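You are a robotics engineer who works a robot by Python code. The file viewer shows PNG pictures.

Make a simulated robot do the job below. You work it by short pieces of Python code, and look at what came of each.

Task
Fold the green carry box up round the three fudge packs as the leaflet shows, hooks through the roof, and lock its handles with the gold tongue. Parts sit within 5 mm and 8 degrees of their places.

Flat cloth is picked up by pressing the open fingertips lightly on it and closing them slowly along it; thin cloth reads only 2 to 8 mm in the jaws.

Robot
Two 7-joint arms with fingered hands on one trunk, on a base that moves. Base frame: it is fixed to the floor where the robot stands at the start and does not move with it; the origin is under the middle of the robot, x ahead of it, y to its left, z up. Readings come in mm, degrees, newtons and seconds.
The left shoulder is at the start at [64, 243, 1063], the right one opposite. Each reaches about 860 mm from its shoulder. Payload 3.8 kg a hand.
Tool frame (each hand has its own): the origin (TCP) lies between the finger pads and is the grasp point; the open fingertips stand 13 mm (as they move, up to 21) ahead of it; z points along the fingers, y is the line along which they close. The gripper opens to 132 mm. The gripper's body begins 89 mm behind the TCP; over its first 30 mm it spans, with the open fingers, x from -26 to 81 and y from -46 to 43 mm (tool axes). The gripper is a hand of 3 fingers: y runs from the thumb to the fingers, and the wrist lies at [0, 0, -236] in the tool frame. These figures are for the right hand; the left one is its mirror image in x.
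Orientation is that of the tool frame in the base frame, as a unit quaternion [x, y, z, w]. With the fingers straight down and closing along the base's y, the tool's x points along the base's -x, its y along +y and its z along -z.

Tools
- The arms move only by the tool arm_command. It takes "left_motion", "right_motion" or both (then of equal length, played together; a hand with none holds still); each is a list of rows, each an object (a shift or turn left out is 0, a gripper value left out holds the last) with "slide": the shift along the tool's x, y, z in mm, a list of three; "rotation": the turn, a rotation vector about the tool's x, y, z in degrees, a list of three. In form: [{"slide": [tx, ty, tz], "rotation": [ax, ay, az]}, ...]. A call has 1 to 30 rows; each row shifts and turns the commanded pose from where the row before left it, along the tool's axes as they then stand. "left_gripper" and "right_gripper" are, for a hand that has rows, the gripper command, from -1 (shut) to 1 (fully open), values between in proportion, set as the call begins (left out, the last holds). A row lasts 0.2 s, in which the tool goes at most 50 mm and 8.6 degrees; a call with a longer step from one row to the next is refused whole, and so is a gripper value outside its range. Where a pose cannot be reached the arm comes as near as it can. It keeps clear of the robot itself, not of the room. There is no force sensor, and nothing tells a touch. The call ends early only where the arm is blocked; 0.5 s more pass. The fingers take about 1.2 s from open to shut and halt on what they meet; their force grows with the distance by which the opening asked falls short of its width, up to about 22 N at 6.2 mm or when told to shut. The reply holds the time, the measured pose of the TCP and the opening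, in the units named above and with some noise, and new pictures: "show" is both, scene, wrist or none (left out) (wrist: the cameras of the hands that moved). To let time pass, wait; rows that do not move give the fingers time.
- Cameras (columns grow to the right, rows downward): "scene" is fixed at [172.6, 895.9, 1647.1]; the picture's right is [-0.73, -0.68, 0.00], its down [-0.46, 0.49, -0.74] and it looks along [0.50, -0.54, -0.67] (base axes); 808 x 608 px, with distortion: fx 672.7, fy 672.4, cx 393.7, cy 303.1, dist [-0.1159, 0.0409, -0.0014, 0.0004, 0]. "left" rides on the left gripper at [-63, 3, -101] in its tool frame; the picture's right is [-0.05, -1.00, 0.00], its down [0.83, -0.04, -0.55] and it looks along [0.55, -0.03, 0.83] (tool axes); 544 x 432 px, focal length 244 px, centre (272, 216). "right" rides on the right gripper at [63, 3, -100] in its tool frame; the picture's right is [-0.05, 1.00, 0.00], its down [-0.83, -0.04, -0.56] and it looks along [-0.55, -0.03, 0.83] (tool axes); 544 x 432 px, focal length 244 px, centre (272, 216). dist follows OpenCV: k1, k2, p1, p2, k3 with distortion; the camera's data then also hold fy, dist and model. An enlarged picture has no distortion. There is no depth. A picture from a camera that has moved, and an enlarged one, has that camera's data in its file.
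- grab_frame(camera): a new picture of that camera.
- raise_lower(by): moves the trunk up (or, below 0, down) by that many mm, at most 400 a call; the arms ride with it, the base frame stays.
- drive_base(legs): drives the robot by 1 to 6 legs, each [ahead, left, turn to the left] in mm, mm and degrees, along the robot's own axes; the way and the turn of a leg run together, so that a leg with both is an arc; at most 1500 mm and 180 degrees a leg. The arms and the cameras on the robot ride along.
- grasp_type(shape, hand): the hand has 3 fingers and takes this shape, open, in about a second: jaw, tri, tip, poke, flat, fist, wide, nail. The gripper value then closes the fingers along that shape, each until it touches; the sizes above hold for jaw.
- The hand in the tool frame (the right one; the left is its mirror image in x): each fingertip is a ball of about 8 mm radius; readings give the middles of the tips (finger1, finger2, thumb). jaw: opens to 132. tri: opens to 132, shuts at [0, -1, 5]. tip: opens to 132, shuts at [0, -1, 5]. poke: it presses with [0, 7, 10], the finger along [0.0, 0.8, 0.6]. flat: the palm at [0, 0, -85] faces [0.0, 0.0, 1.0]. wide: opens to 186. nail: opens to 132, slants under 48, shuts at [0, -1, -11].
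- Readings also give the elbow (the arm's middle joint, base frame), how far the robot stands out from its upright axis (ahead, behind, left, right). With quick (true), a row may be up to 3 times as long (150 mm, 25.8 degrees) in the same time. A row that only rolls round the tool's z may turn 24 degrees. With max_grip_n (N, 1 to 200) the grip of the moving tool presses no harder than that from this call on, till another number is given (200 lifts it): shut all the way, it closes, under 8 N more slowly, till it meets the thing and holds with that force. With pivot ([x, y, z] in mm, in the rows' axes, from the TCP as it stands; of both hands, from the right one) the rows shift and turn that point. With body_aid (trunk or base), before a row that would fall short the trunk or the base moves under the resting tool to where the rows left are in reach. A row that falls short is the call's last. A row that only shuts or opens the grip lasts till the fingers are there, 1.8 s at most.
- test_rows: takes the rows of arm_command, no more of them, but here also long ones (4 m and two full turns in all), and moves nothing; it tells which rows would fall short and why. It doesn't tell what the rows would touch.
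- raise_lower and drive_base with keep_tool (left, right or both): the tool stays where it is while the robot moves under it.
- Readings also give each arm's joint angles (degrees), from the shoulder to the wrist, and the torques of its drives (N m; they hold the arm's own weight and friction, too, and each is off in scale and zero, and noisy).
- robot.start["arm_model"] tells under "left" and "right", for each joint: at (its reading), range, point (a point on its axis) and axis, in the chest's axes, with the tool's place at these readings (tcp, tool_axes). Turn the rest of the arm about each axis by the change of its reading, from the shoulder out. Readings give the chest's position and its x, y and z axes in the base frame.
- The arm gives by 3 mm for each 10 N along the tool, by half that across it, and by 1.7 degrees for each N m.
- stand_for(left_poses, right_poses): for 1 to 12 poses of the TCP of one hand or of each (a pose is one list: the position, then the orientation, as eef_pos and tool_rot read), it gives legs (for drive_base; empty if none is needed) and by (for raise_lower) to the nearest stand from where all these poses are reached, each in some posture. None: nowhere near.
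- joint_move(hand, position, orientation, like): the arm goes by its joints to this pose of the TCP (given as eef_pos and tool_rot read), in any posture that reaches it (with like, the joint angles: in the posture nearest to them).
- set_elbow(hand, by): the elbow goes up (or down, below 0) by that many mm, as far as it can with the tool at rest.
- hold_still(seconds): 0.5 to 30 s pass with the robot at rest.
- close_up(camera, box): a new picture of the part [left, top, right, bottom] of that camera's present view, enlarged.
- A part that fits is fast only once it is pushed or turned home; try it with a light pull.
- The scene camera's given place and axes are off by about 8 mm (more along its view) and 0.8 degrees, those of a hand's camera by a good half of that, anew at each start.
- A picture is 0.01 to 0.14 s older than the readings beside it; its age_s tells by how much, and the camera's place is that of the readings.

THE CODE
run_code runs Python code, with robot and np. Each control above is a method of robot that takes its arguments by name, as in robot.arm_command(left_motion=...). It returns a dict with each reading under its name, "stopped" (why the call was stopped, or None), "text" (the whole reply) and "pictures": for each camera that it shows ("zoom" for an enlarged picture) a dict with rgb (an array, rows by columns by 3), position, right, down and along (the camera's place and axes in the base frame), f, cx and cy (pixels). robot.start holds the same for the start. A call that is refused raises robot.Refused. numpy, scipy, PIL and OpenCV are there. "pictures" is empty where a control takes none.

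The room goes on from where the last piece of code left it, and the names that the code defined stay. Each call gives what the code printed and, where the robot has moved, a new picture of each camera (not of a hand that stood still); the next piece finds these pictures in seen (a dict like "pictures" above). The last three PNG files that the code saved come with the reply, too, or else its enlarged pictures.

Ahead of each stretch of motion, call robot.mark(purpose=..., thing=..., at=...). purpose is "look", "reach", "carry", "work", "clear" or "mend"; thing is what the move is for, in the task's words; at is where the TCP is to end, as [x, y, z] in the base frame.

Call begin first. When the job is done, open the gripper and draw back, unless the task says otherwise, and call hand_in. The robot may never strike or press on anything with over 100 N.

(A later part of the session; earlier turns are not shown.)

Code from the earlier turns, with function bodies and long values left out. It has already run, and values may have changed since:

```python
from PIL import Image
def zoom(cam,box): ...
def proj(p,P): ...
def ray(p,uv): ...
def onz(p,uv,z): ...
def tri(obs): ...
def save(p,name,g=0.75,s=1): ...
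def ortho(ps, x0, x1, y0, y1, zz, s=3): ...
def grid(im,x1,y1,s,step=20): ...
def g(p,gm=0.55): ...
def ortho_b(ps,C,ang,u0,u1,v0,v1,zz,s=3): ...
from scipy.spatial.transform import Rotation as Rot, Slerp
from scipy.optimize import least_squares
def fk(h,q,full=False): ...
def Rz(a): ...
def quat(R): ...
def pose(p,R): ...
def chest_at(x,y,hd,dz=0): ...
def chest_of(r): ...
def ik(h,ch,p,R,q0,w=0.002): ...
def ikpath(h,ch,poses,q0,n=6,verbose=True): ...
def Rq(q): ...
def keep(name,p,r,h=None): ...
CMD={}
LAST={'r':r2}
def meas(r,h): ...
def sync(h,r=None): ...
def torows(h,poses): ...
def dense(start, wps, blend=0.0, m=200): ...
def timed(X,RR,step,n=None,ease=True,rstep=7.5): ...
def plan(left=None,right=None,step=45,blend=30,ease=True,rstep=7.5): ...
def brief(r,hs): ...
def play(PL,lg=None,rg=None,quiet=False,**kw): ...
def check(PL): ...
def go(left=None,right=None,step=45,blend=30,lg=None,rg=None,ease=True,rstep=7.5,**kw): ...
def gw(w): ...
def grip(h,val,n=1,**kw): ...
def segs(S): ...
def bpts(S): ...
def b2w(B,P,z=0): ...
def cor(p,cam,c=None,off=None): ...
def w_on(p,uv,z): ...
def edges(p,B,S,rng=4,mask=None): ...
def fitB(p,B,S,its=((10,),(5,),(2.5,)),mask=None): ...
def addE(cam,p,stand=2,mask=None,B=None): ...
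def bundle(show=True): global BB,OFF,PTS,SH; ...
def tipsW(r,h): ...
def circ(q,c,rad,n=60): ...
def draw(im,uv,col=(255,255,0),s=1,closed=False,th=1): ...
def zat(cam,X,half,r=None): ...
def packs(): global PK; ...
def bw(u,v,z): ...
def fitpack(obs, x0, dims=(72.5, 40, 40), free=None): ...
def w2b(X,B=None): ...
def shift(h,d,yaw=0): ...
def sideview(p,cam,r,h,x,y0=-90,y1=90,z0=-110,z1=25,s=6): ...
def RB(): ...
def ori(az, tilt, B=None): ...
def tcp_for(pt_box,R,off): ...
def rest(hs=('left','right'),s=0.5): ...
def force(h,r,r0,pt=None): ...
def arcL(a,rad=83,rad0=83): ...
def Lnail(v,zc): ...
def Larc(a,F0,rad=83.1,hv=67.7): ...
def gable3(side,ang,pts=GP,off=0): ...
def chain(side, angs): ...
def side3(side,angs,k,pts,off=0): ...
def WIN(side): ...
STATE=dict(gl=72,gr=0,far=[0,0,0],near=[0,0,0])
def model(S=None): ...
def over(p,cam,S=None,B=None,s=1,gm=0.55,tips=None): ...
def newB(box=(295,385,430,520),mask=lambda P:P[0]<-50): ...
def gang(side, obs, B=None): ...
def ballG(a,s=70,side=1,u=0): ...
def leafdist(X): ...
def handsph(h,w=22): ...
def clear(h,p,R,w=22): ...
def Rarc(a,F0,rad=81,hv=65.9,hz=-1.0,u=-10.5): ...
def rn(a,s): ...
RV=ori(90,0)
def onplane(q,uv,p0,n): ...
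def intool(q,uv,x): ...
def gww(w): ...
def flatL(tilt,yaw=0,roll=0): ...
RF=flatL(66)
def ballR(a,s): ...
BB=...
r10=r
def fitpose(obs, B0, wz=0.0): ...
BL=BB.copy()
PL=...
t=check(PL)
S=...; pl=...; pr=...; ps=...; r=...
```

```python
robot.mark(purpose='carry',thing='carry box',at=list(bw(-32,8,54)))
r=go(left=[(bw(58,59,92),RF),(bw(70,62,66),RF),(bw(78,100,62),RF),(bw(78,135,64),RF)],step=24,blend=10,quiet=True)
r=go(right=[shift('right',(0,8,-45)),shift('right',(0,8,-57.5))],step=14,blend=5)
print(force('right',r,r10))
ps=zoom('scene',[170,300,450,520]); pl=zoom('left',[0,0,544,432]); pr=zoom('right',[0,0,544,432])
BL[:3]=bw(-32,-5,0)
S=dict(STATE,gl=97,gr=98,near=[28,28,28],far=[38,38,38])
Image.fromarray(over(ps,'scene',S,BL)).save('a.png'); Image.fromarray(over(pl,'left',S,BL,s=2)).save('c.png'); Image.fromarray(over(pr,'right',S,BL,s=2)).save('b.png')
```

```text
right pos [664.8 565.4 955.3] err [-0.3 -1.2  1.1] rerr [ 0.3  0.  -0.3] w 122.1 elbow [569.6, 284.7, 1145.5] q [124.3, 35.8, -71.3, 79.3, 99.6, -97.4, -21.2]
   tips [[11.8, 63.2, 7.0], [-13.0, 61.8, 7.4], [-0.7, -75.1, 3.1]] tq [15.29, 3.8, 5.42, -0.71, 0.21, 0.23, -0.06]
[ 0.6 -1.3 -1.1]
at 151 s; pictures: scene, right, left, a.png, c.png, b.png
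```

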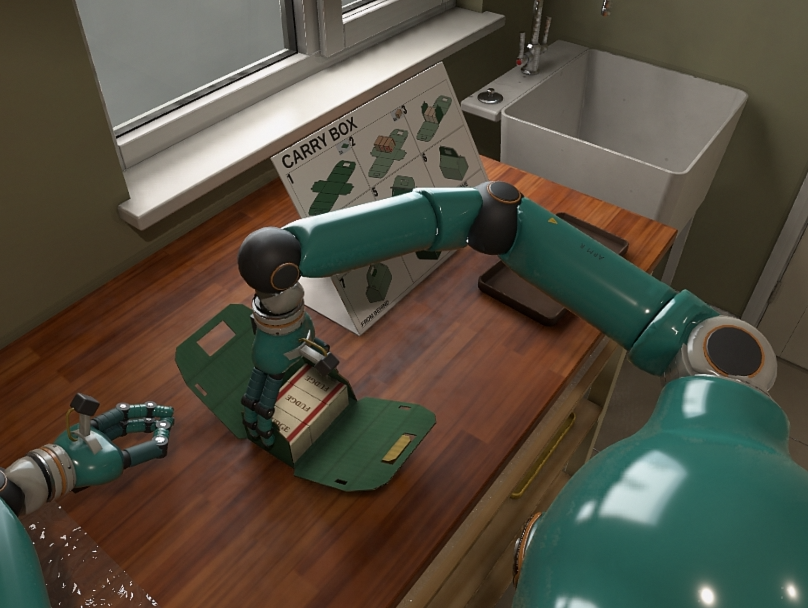

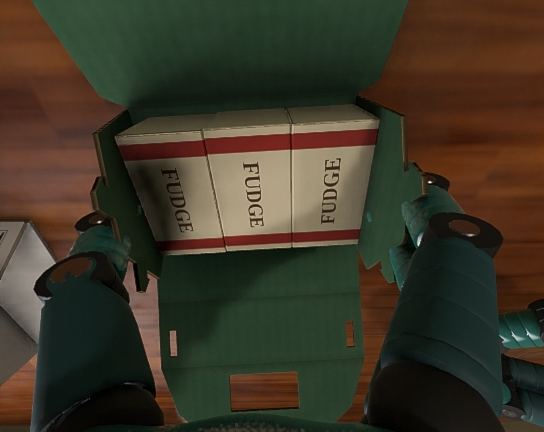

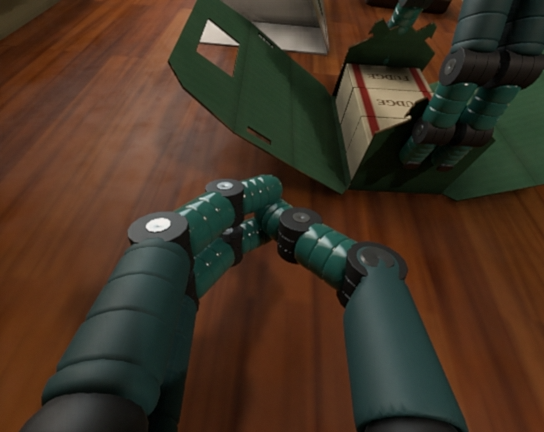

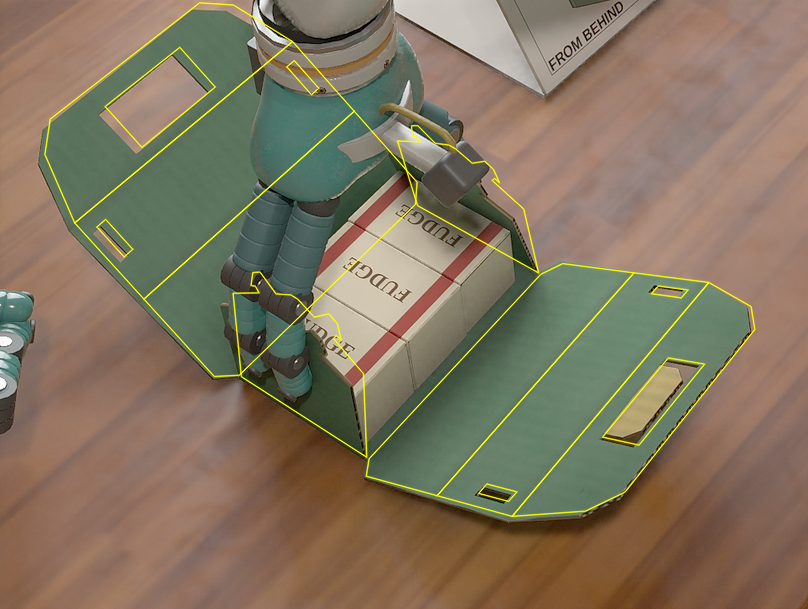

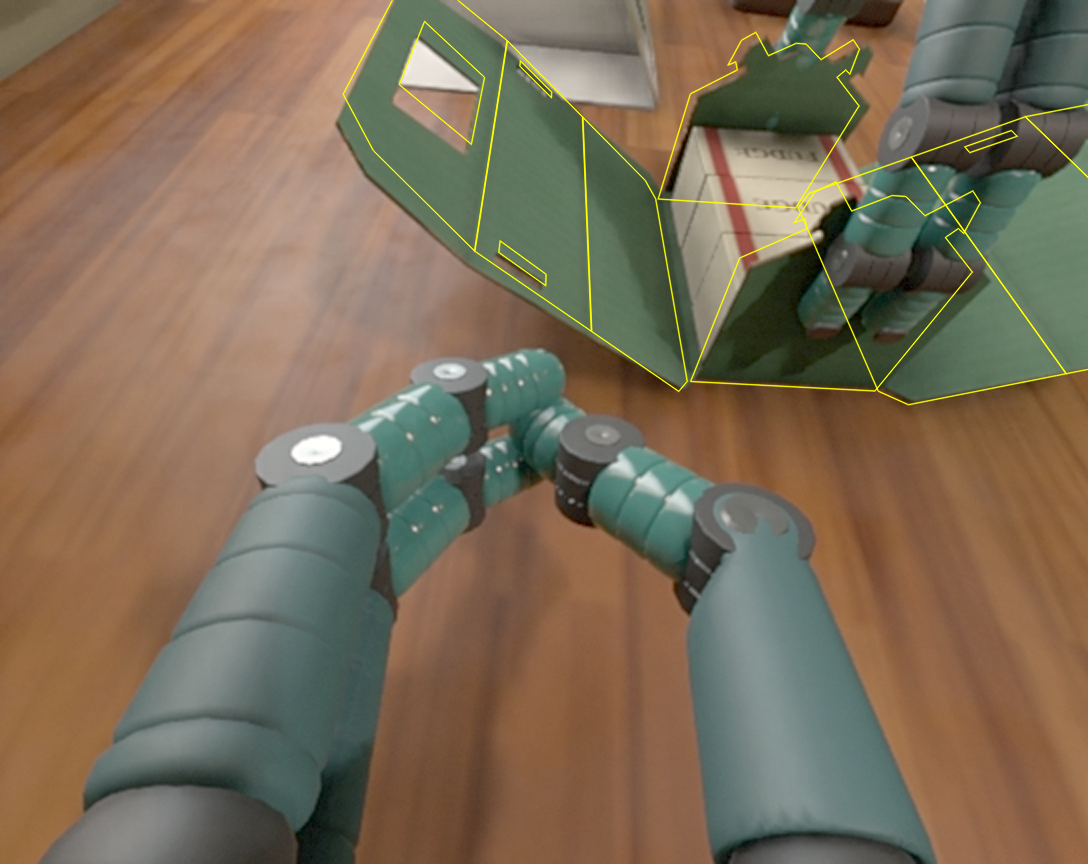

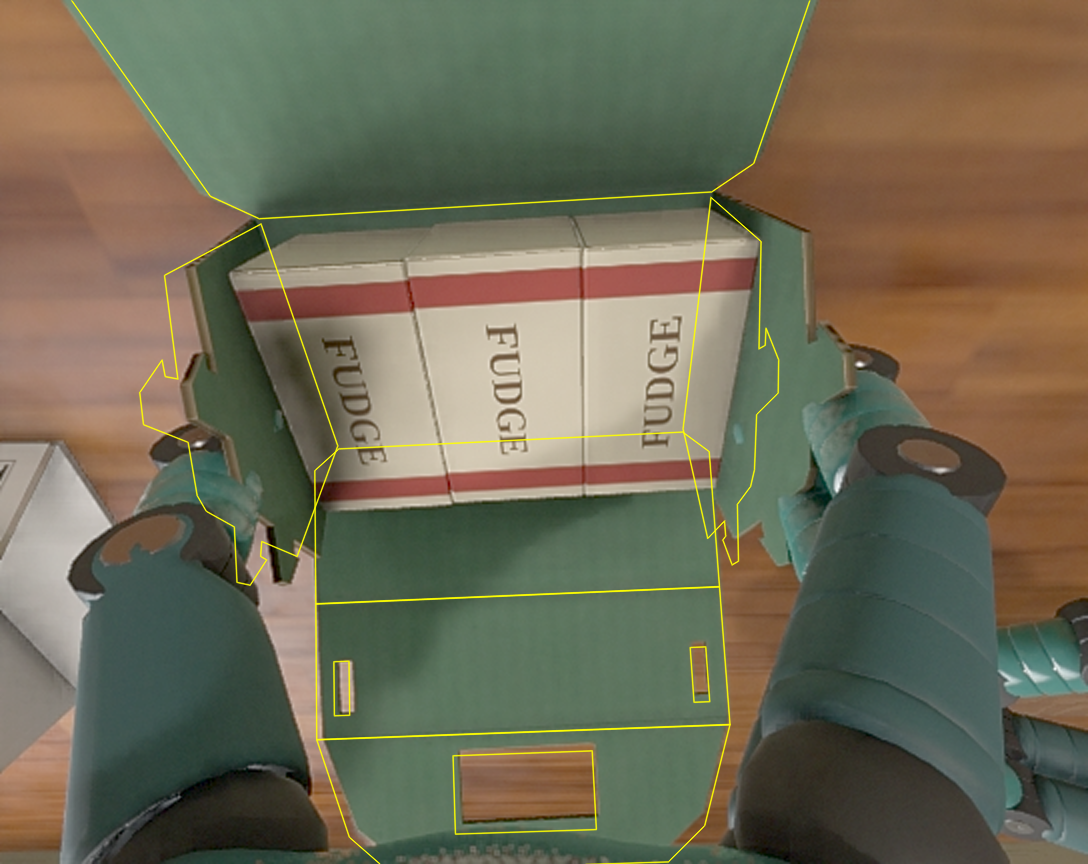

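```python
BOLD=BB.copy(); BB=BL.copy(); STATE.update(gl=91,gr=103,near=[27.5]*3,far=[36.5]*3)
WS=[0,97,132,185]
FJ=np.array([[(41,-37),(25,-8),(8,5)],[(61,-50),(64.5,-17),(57.5,5)],[(64.5,-53.5),(75,-21),(74,5)],[(67.5,-57),(88.5,-32),(100.5,-12)]],float)
TJ=np.array([[(-42,-38),(-22,-11),(-9,4)],[(-62,-50),(-60,-17),(-58,4)],[(-65,-54),(-75,-19),(-75,4)],[(-68,-59),(-92,-33.5),(-102.4,-16)]],float)
def hsph(h,w):
    sx=1 if h=='right' else -1; S=[]
    def J(A): return np.array([[np.interp(w,WS,A[:,j,k]) for k in range(2)] for j in range(3)])
    for x,A,base,rr,nm in ((12,FJ,(30,-92),(11.5,10.5,9.5,8),'f+'),(-12,FJ,(30,-92),(11.5,10.5,9.5,8),'f-'),(0,TJ,(-33,-92),(13,13,10.5,8.5),'th')):
        P=np.vstack([base,J(A)])
        for i in range(3):
            for t in np.linspace(0,1,5): q=P[i]+(P[i+1]-P[i])*t; S.append((x,q[0],q[1],rr[i]+(rr[i+1]-rr[i])*t))
    S+=[(0,-18,-114,28),(0,0,-114,29),(0,18,-114,28),(0,0,-140,36),(0,0,-175,38),(0,0,-236,45),(69*sx,3,-109,18),(45*sx,3,-120,10),(-35*sx,0,-170,16)]
    return np.array(S,float)
def hworld(h,p,R,w): S=hsph(h,w); return np.c_[p+S[:,:3]@R.T,S[:,3]]
def hh(A,B):
    D=np.linalg.norm(A[:,None,:3]-B[None,:,:3],axis=2)-A[:,None,3]-B[None,:,3]; i,j=np.unravel_index(D.argmin(),D.shape); return round(D.min(),1),int(i),int(j)
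def holdR(tau,yaw=0,roll=0):
    t=np.radians(tau); z=np.array([np.sin(t),0,-np.cos(t)]); y=np.array([0,1.,0]); R=np.stack([np.cross(y,z),y,z],1)
    return RB()@Rz(yaw)@Rot.from_euler('x',roll,degrees=True).as_matrix()@R
def pinchL(side,angs,v,s,tilt,hand_ang=None):
    p,d=chain(side,angs)[2]; P=p+s*d; a=angs[2] if hand_ang is None else hand_ang
    R=flatL(tilt,0,side*(90-a)); return bw(side*P[0],v,P[1])-R@np.array([0,0,4.5]),R
ch=chest_of(LAST['r'])
for tau,yaw,roll,uz in ((40,0,0,(-32,52)),(40,5,-4,(-31,52)),(43,5,-4,(-30,55))):
    RH=holdR(tau,yaw,roll); pH=bw(uz[0],0,uz[1]); A=hworld('right',pH,RH,139)
    cam=w2b(A[-3,:3]); print(tau,yaw,roll,'tips',[w2b(A[i,:3]) for i in (14,29,44)],'cam clear',round((cam[2]*np.cos(np.radians(28))-(-cam[0]-43)*np.sin(np.radians(28)))-18,1))
    for tilt in (55,66,80):
        print('  ',tilt,[hh(A,hworld('left',*pinchL(1,[90,147,ha],42,s,tilt),0)) for s,ha in ((22,90),(27,90),(22,100),(27,100))])
for tilt,ha in ((66,75),(78,66),(80,60),(85,50)):
    p,R=pinchL(1,[36.5]*3,42,24,tilt,ha); print(tilt,ha); ikpath('left',ch,[(p+RB()@[0,60,0],R),(p,R),pinchL(1,[80,95,80],42,24,tilt),pinchL(1,[90,147,90],42,24,tilt)],LAST['r']['left_joint angles'])
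```

```text
40 0 0 tips [array([-39.4,  77.5,  42.2]), array([-21. ,  77.5,  57.6]), array([-31.1, -78.6,  51. ])] cam clear 9.9
   55 [(np.float64(13.0), 19, 36), (np.float64(17.1), 19, 36), (np.float64(3.5), 19, 36), (np.float64(7.2), 19, 36)]
   66 [(np.float64(9.4), 19, 36), (np.float64(13.0), 19, 36), (np.float64(0.9), 19, 36), (np.float64(3.9), 19, 36)]
   80 [(np.float64(4.7), 21, 36), (np.float64(8.0), 19, 36), (np.float64(-2.7), 21, 36), (np.float64(0.5), 21, 36)]
40 5 -4 tips [array([-45.1,  75.7,  36.8]), array([-26.9,  78.4,  52.2]), array([-23.3, -78.1,  56.4])] cam clear 10.1
   55 [(np.float64(19.4), 18, 36), (np.float64(22.6), 18, 36), (np.float64(9.8), 19, 36), (np.float64(12.7), 18, 36)]
   66 [(np.float64(15.6), 19, 36), (np.float64(19.3), 19, 36), (np.float64(6.9), 19, 36), (np.float64(9.9), 19, 36)]
   80 [(np.float64(10.6), 19, 34), (np.float64(13.7), 19, 34), (np.float64(3.3), 21, 34), (np.float64(5.9), 19, 34)]
43 5 -4 tips [array([-43.5,  75.7,  39.4]), array([-26.2,  78.4,  55.7]), array([-22.2, -78.1,  59.5])] cam clear 6.7
   55 [(np.float64(19.2), 19, 36), (np.float64(23.1), 19, 36), (np.float64(9.5), 19, 36), (np.float64(12.9), 19, 36)]
   66 [(np.float64(15.6), 19, 36), (np.float64(19.1), 19, 36), (np.float64(6.7), 19, 34), (np.float64(9.7), 19, 36)]
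   80 [(np.float64(10.3), 21, 34), (np.float64(13.7), 19, 34), (np.float64(2.7), 21, 34), (np.float64(5.7), 21, 34)]
66 75
left [802.6 678.6 980.9] q [102.  50. -54.  38. 142. -86.  23.] err 0.0 max 0.0 elbow [ 498.  891. 1055.]
left [811.3 619.2 980.9] q [103.  45. -55.  41. 141. -80.  27.] err 0.0 max 0.0 elbow [ 508.  869. 1053.]
left [ 714.  605. 1034.] q [ 96.  65. -51.  85. 141. -61.  41.] err 0.0 max 0.0 elbow [ 445.  966. 1067.]
left [ 661.6  597.3 1012.5] q [ 89.  74. -49. 104. 136. -48.  39.] err 0.0 max 0.0 elbow [ 404. 1002. 1064.]
78 66
left [802.5 678.8 979.9] q [ 96.  49. -50.  39. 151. -84.  27.] err 0.0 max 0.0 elbow [ 490.  898. 1025.]
left [811.2 619.5 979.9] q [ 97.  45. -51.  43. 149. -77.  30.] err 0.0 max 0.0 elbow [ 500.  878. 1022.]
left [ 713.8  605.3 1033.1] q [ 86.  65. -45.  88. 148. -54.  33.] err 0.0 max 0.0 elbow [ 430.  976. 1030.]
left [ 661.6  597.6 1011.6] q [ 77.  71. -41. 104. 145. -44.  26.] err 0.0 max 0.0 elbow [ 392. 1006. 1020.]
80 60
left [802.5 678.9 979.8] q [ 95.  48. -50.  38. 153. -85.  32.] err 0.0 max 0.0 elbow [ 491.  896. 1021.]
left [811.2 619.5 979.8] q [ 96.  45. -50.  42. 152. -77.  34.] err 0.0 max 0.0 elbow [ 500.  876. 1017.]
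left [ 713.8  605.3 1033. ] q [ 85.  64. -43.  88. 149. -53.  32.] err 0.0 max 0.0 elbow [ 428.  977. 1022.]
left [ 661.6  597.7 1011.4] q [ 75.  70. -39. 104. 146. -43.  25.] err 0.0 max 0.0 elbow [ 390. 1005. 1011.]
85 50
left [802.4 678.9 979.4] q [ 92.  49. -49.  41. 158. -81.  40.] err 0.0 max 0.0 elbow [ 483.  905. 1008.]
left [811.  619.5 979.4] q [ 93.  45. -50.  45. 156. -74.  41.] err 0.0 max 0.0 elbow [ 493.  885. 1004.]
left [ 713.7  605.3 1032.6] q [ 80.  63. -40.  89. 151. -51.  28.] err 0.0 max 0.0 elbow [ 423.  977. 1003.]
left [ 661.6  597.7 1011.1] q [ 71.  67. -36. 103. 149. -43.  20.] err 0.0 max 0.0 elbow [ 386. 1002.  988.]
at 151 s; pictures: none, as the robot has not moved
```

```python
TL=68; VP=42; SP=25
pA,RA=pinchL(1,[36.5]*3,VP,SP,TL,66)
robot.mark(purpose='reach',thing='far handle of the carry box',at=list(pA))
r=go(left=[(pA+RB()@[-8,78,-3],RA),(pA+RB()@[0,50,0],RA),(pA,RA)],step=16,blend=10,lg=gw(40))
print([w2b(t) for t in tipsW(r,'left')]); r11=r
ps=zoom('scene',[130,290,330,440]); pl=zoom('left',[0,0,544,432])
Image.fromarray(over(ps,'scene')).save('a.png'); Image.fromarray(over(pl,'left',s=2)).save('c.png')
```

```text
left pos [811.2 618.2 982.3] err [-1.1 -1.2  1.1] rerr [-0.2 -0.3 -0.1] w 40.5 elbow [520.2, 848.0, 1046.6] q [103.3, 40.8, -49.2, 32.5, 138.4, -86.7, 31.9]
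   tips [[-12.2, 28.1, 5.0], [12.0, 27.5, 4.6], [-0.4, -29.9, 4.0]] tq [18.1, 6.47, 4.2, 2.41, 0.84, 0.2, -0.02]
[array([181. ,  35.9,  80. ]), array([171.5,  45.2,  59.8]), array([123.7,  41.4,  93.6])]
at 154 s; pictures: scene, left, a.png, c.png
```

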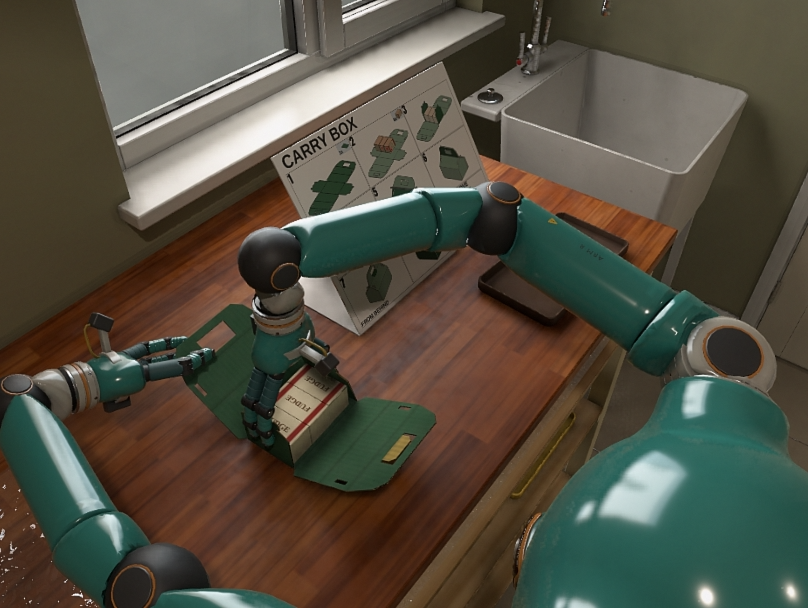

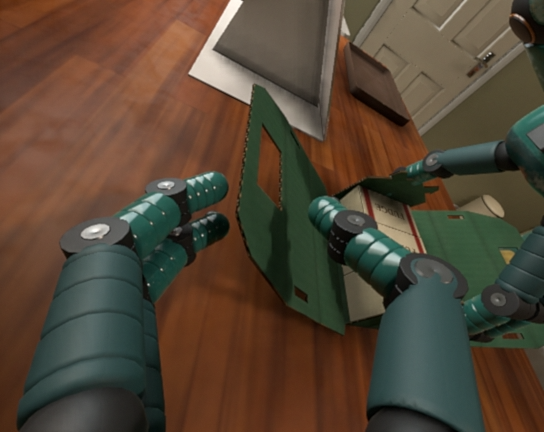

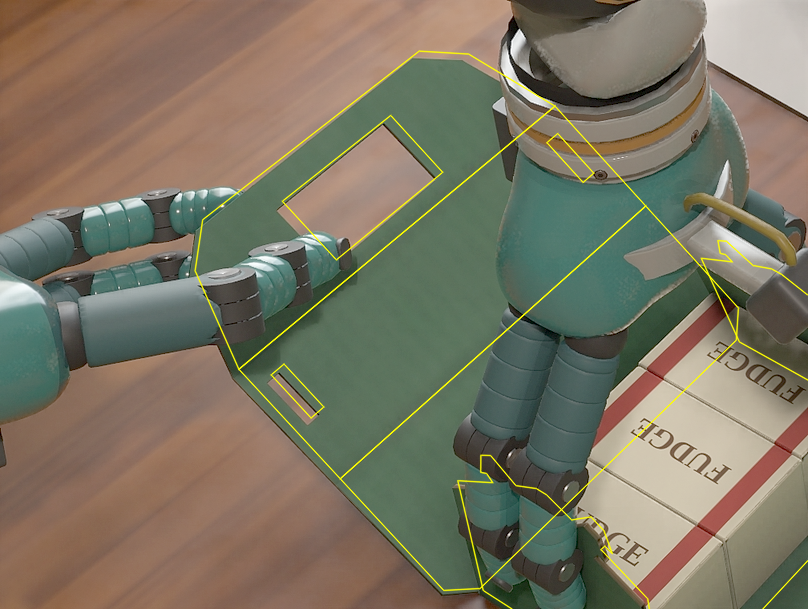

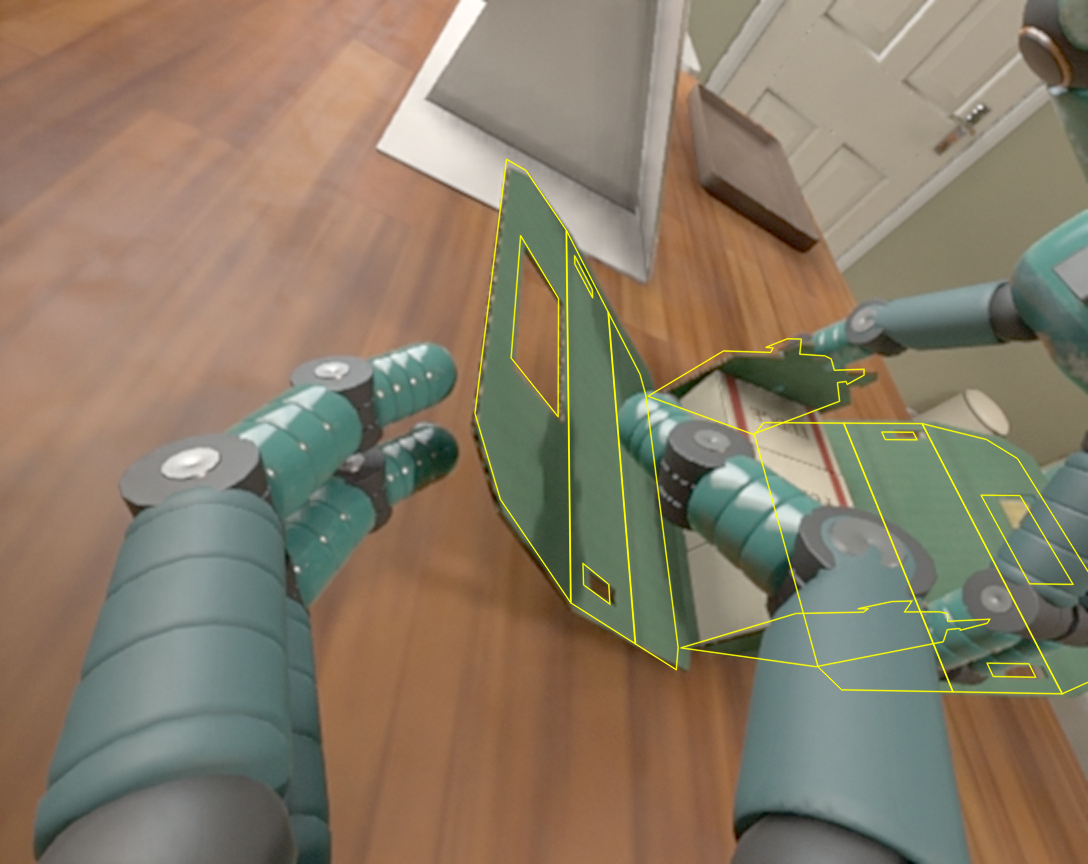

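```python
robot.mark(purpose='work',thing='far wall and roof of the carry box',at=list(pinchL(1,[90,147,90],VP,SP,TL)[0]))
VP=43
def lerp(a,b,n,ease=True):
    a=np.array(a,float);b=np.array(b,float); t=np.linspace(0,1,n+1)[1:]
    if ease: t=0.5*t+0.5*(0.5-0.5*np.cos(np.pi*t))
    return [a+(b-a)*x for x in t]
r=play({'left':[pinchL(1,a,VP,SP,TL,66) for a in lerp([36.5]*3,[58,66,68],6)]},lg=gw(14),quiet=True)
r=grip('left',-1,2)
print(force('left',r,r11))
ps=zoom('scene',[150,270,350,420]); pl=zoom('left',[100,0,460,286]); pr=zoom('right',[0,0,544,432])
S=dict(STATE,far=[58,66,68])
Image.fromarray(over(ps,'scene',S)).save('a.png'); Image.fromarray(over(pl,'left',S,s=2)).save('c.png'); Image.fromarray(over(pr,'right',S,s=2)).save('b.png')
```

```text
left pos [ 765.1  614.4 1020.7] err [-0.2  0.8 -0.2] rerr [-0.1 -0.2 -0.1] w 0.3 elbow [487.2, 911.7, 1043.5] q [97.5, 52.2, -46.0, 59.8, 139.1, -76.9, 44.6]
   tips [[-12.5, 6.6, 5.0], [11.9, 7.3, 3.9], [0.3, -5.8, 2.4]] tq [18.24, 6.8, 6.82, 1.28, 1.03, 0.52, -0.1]
[-1.7 -2.2 -2.8]
at 157 s; pictures: scene, left, a.png, c.png, b.png
```

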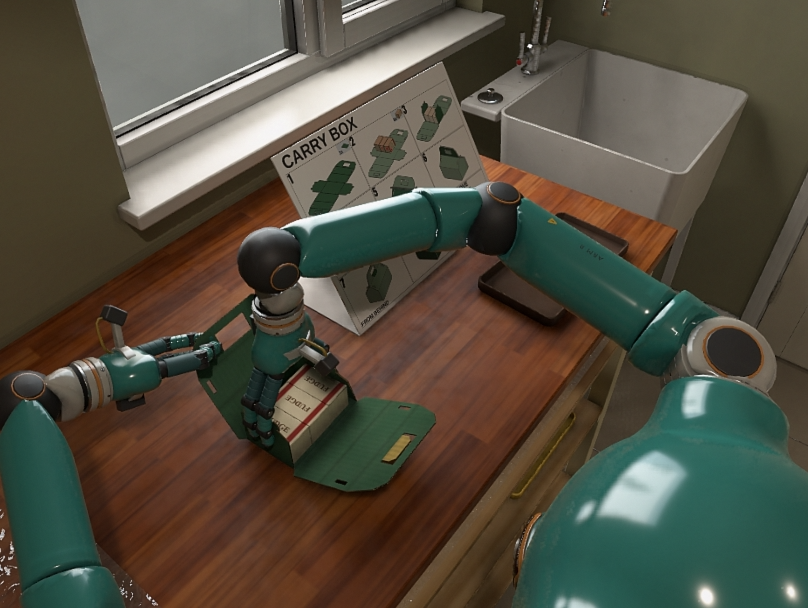

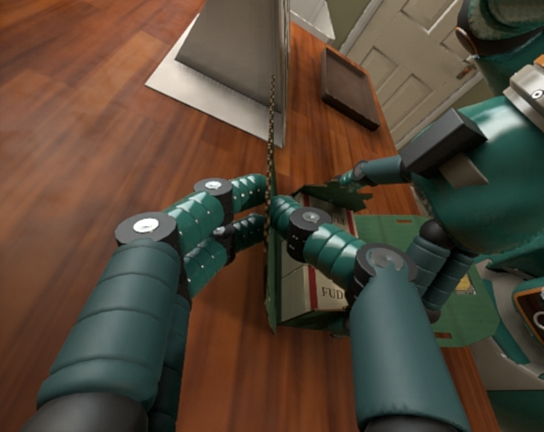

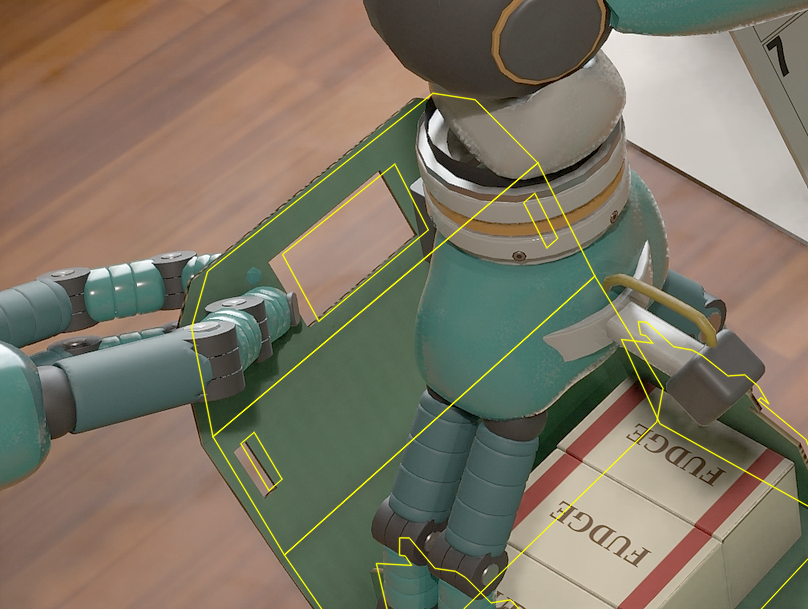

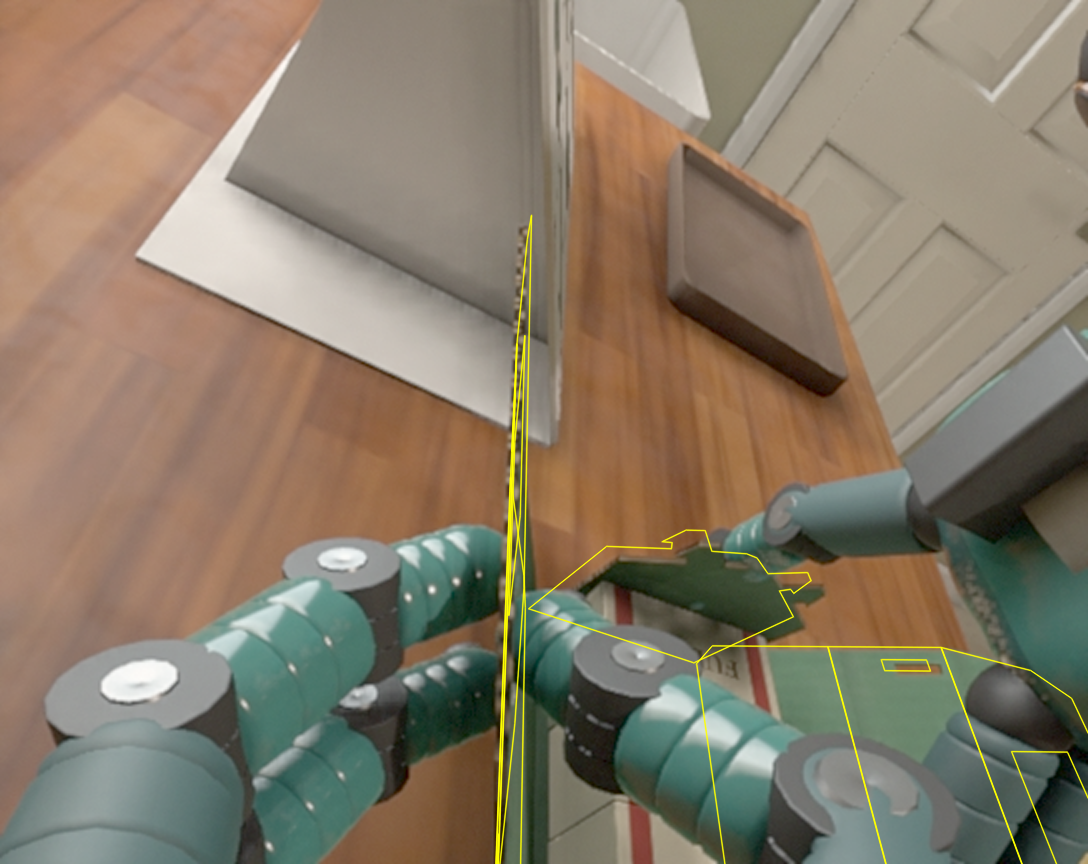

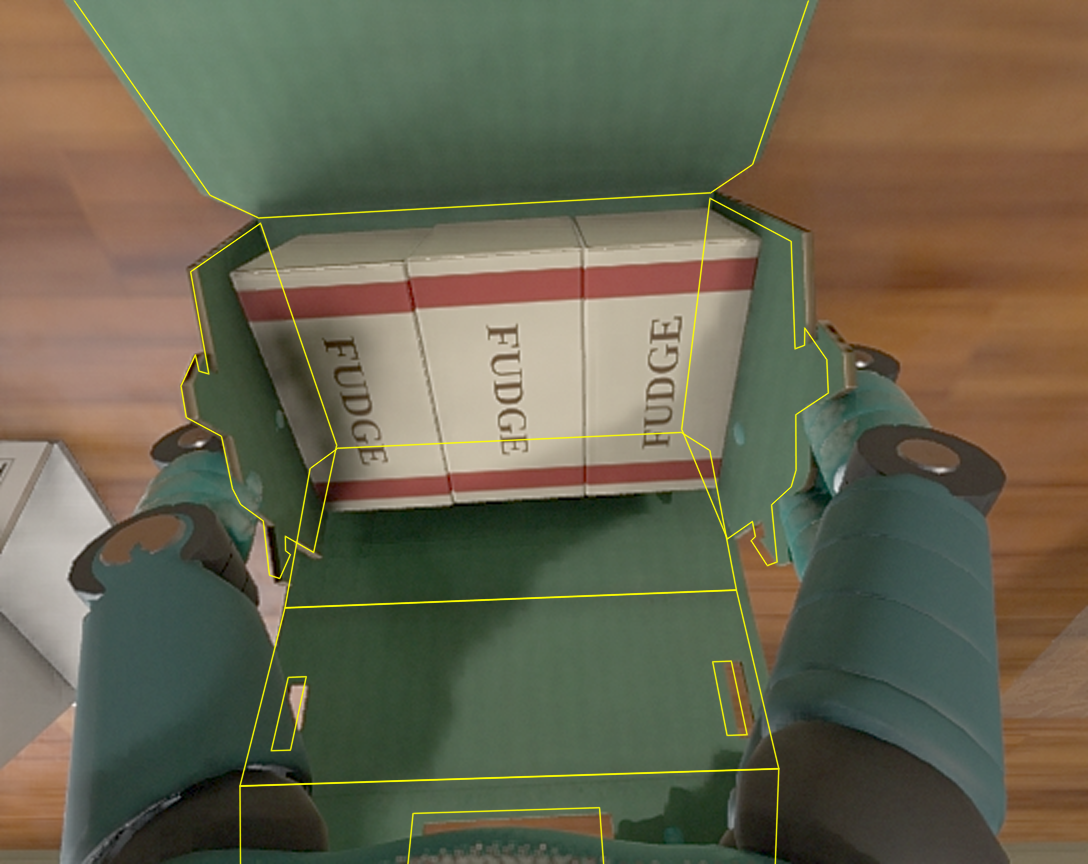

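```python
r=play({'left':[pinchL(1,a,VP,SP,TL,a[2]) for a in lerp([58,66,66],[72,94,80],6)]})
print(force('left',r,r11)); brief(r,['right'])
ps=zoom('scene',[170,270,370,420]); pl=zoom('left',[100,120,460,406]); pr=zoom('right',[0,0,544,432])
S=dict(STATE,far=[72,94,80])
Image.fromarray(over(ps,'scene',S)).save('a.png'); Image.fromarray(over(pl,'left',S,s=2)).save('c.png'); Image.fromarray(over(pr,'right',S,s=2)).save('b.png')
```

```text
left pos [ 724.1  606.4 1034.9] err [ 1.2 -1.   2. ] rerr [ 0.1 -0.  -0.2] w 0.3 elbow [450.8, 958.0, 1039.9] q [91.4, 61.2, -41.8, 82.4, 134.6, -64.7, 43.6]
   tips [[-12.5, 6.6, 5.0], [11.9, 7.3, 3.9], [0.3, -5.8, 2.4]] tq [13.51, 6.14, 6.03, 1.35, 0.6, -0.07, 0.0]
[-0.2 -3.6  0.5]
right pos [664.5 565.5 955. ] err [-0.6 -1.1  0.8] rerr [ 0.7  0.3 -0.2] w 122.2 elbow [568.2, 284.9, 1144.7] q [124.4, 36.0, -71.1, 79.5, 99.8, -97.3, -21.2]
   tips [[11.8, 63.2, 7.0], [-13.0, 61.8, 7.4], [-0.7, -75.1, 3.1]] tq [15.72, 3.17, 5.18, -0.72, -0.02, 0.0, 0.05]
at 158 s; pictures: scene, left, a.png, c.png, b.png
```

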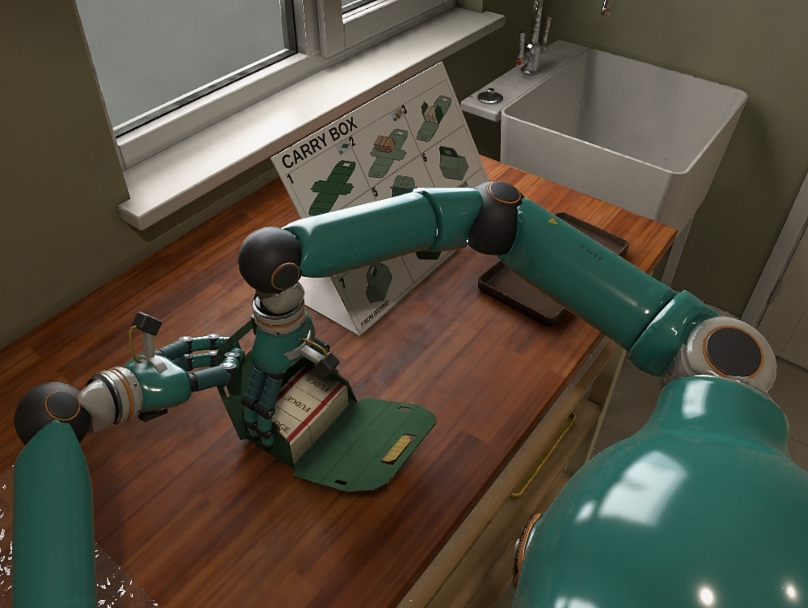

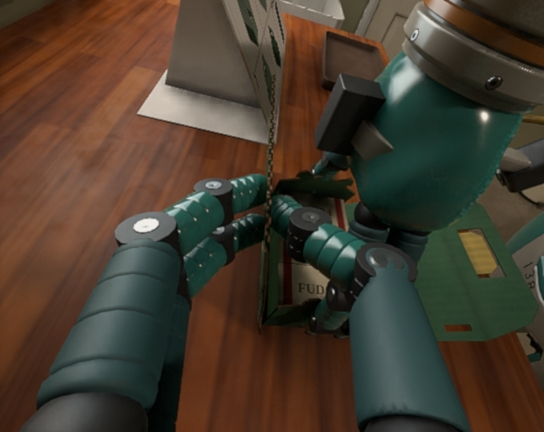

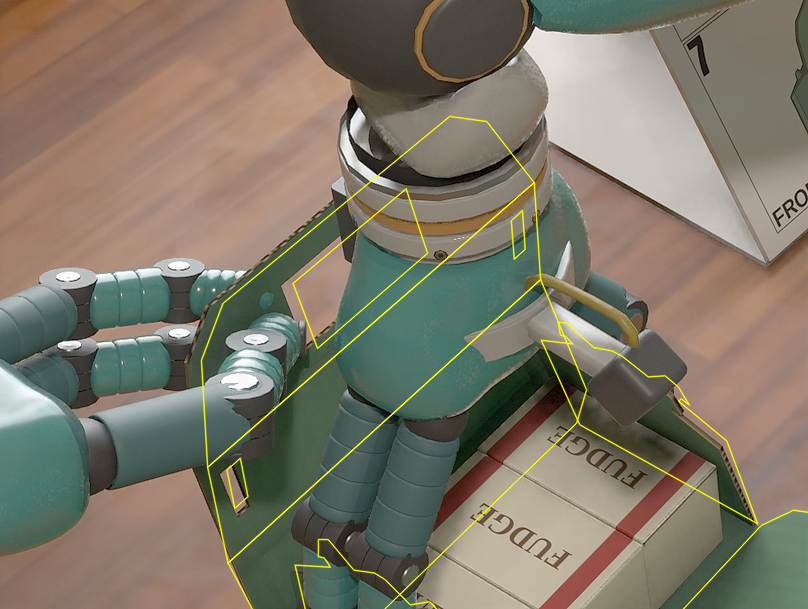

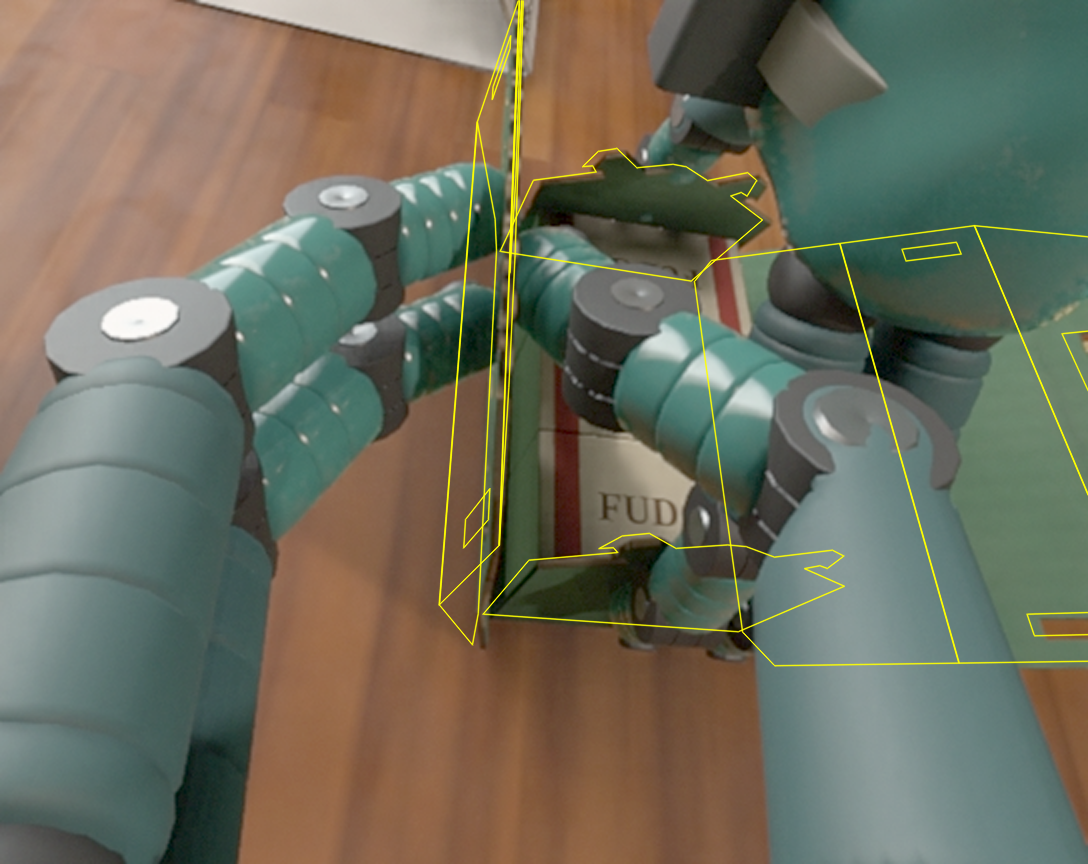

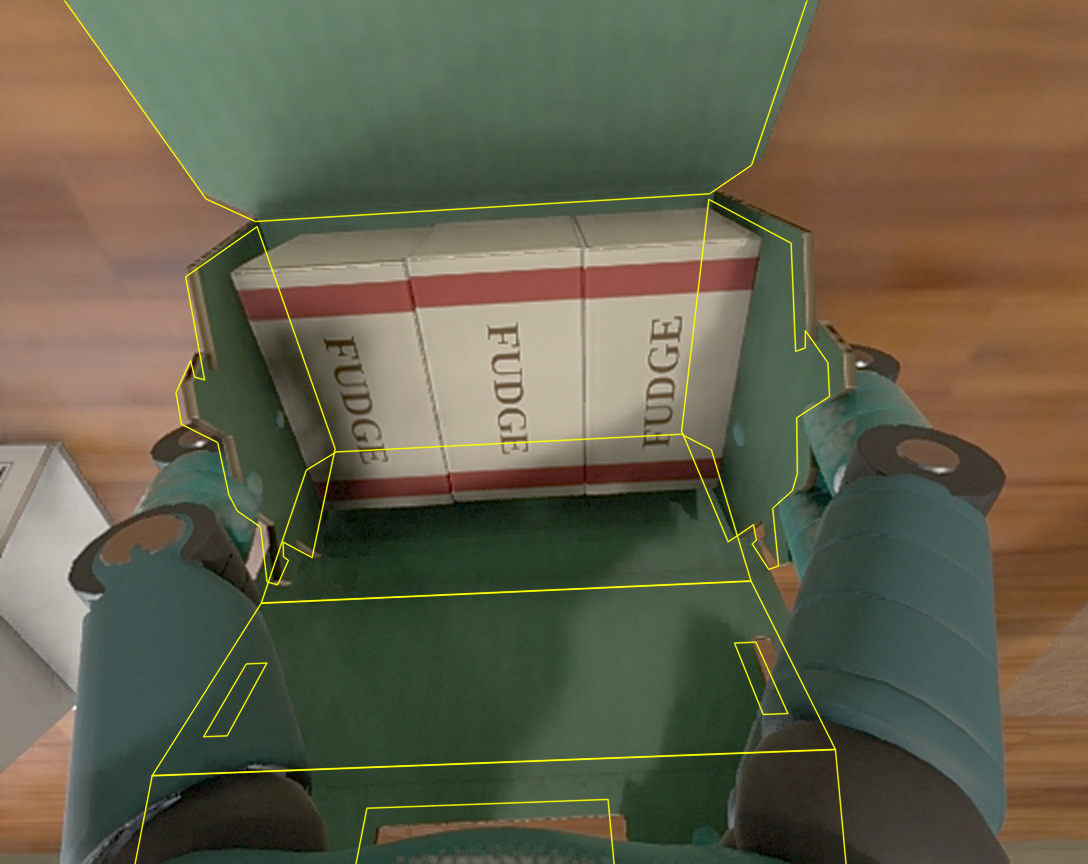

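```python
RH=holdR(40,5,-4); pH=bw(-30,0.5,53)
print(w2b(CMD['right'][0]))
wr=[(bw(0,4,55),RV),(bw(-8,1,55),holdR(12,1,-1)),(pH,RH)]
PL=plan(right=wr,step=9,blend=6,rstep=5); t=check(PL)
A=hworld('left',*meas(LAST['r'],'left'),0); print([hh(hworld('right',p,R,150),A)[0] for p,R in PL['right']])
if 'every row' in t:
    robot.mark(purpose='work',thing='both gables of the carry box',at=list(pH))
    r=play(PL,rg=gww(148)); brief(r,['left'])
    print([w2b(t) for t in tipsW(r,'right')])
    ps=zoom('scene',[190,310,390,490]); pl=zoom('left',[100,120,460,406]); pr=zoom('right',[80,60,460,362])
    STATE.update(gl=86,gr=86,far=[81,81,81])
    Image.fromarray(over(ps,'scene',s=1.5)).save('a.png'); Image.fromarray(over(pl,'left',s=2)).save('c.png'); Image.fromarray(over(pr,'right',s=2)).save('b.png')
```

```text
[-0.5 15.2 54.5]
11 rows: every row is in reach
right fingertips at the last pose, as now bent (base frame): [[619.0, 606.0, 935.0], [637.0, 610.0, 951.0], [657.0, 474.0, 956.0]]
[np.float64(8.5), np.float64(14.3), np.float64(21.9), np.float64(30.2), np.float64(38.9), np.float64(47.0), np.float64(55.8), np.float64(64.7), np.float64(73.4), np.float64(79.4), np.float64(81.9)]
right pos [637.2 547.  952.2] err [-0.9 -0.8 -0.5] rerr [0.3 0.1 0. ] w 142.7 elbow [564.5, 234.1, 1166.9] q [126.3, 45.1, -79.5, 123.9, 63.3, -91.6, 7.9]
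   tips [[11.8, 79.6, 2.5], [-12.6, 78.4, 2.9], [0.7, -80.6, 0.5]] tq [12.25, 3.64, 5.52, -1.79, -0.32, -0.13, -0.09]
left pos [ 723.1  607.5 1033.7] err [0.2 0.1 0.8] rerr [ 0.2  0.1 -0.1] w 0.3 elbow [454.0, 957.4, 1040.1] q [91.0, 61.0, -42.0, 82.2, 134.6, -64.6, 43.3]
   tips [[-12.5, 6.6, 5.0], [11.9, 7.3, 3.9], [0.3, -5.8, 2.4]] tq [15.5, 6.89, 7.38, 1.48, 0.85, 0.55, -0.06]
[array([-45.3,  77.7,  38. ]), array([-26.4,  79.1,  53.4]), array([-24.1, -80.4,  56.8])]
at 161 s; pictures: scene, right, a.png, c.png, b.png
```

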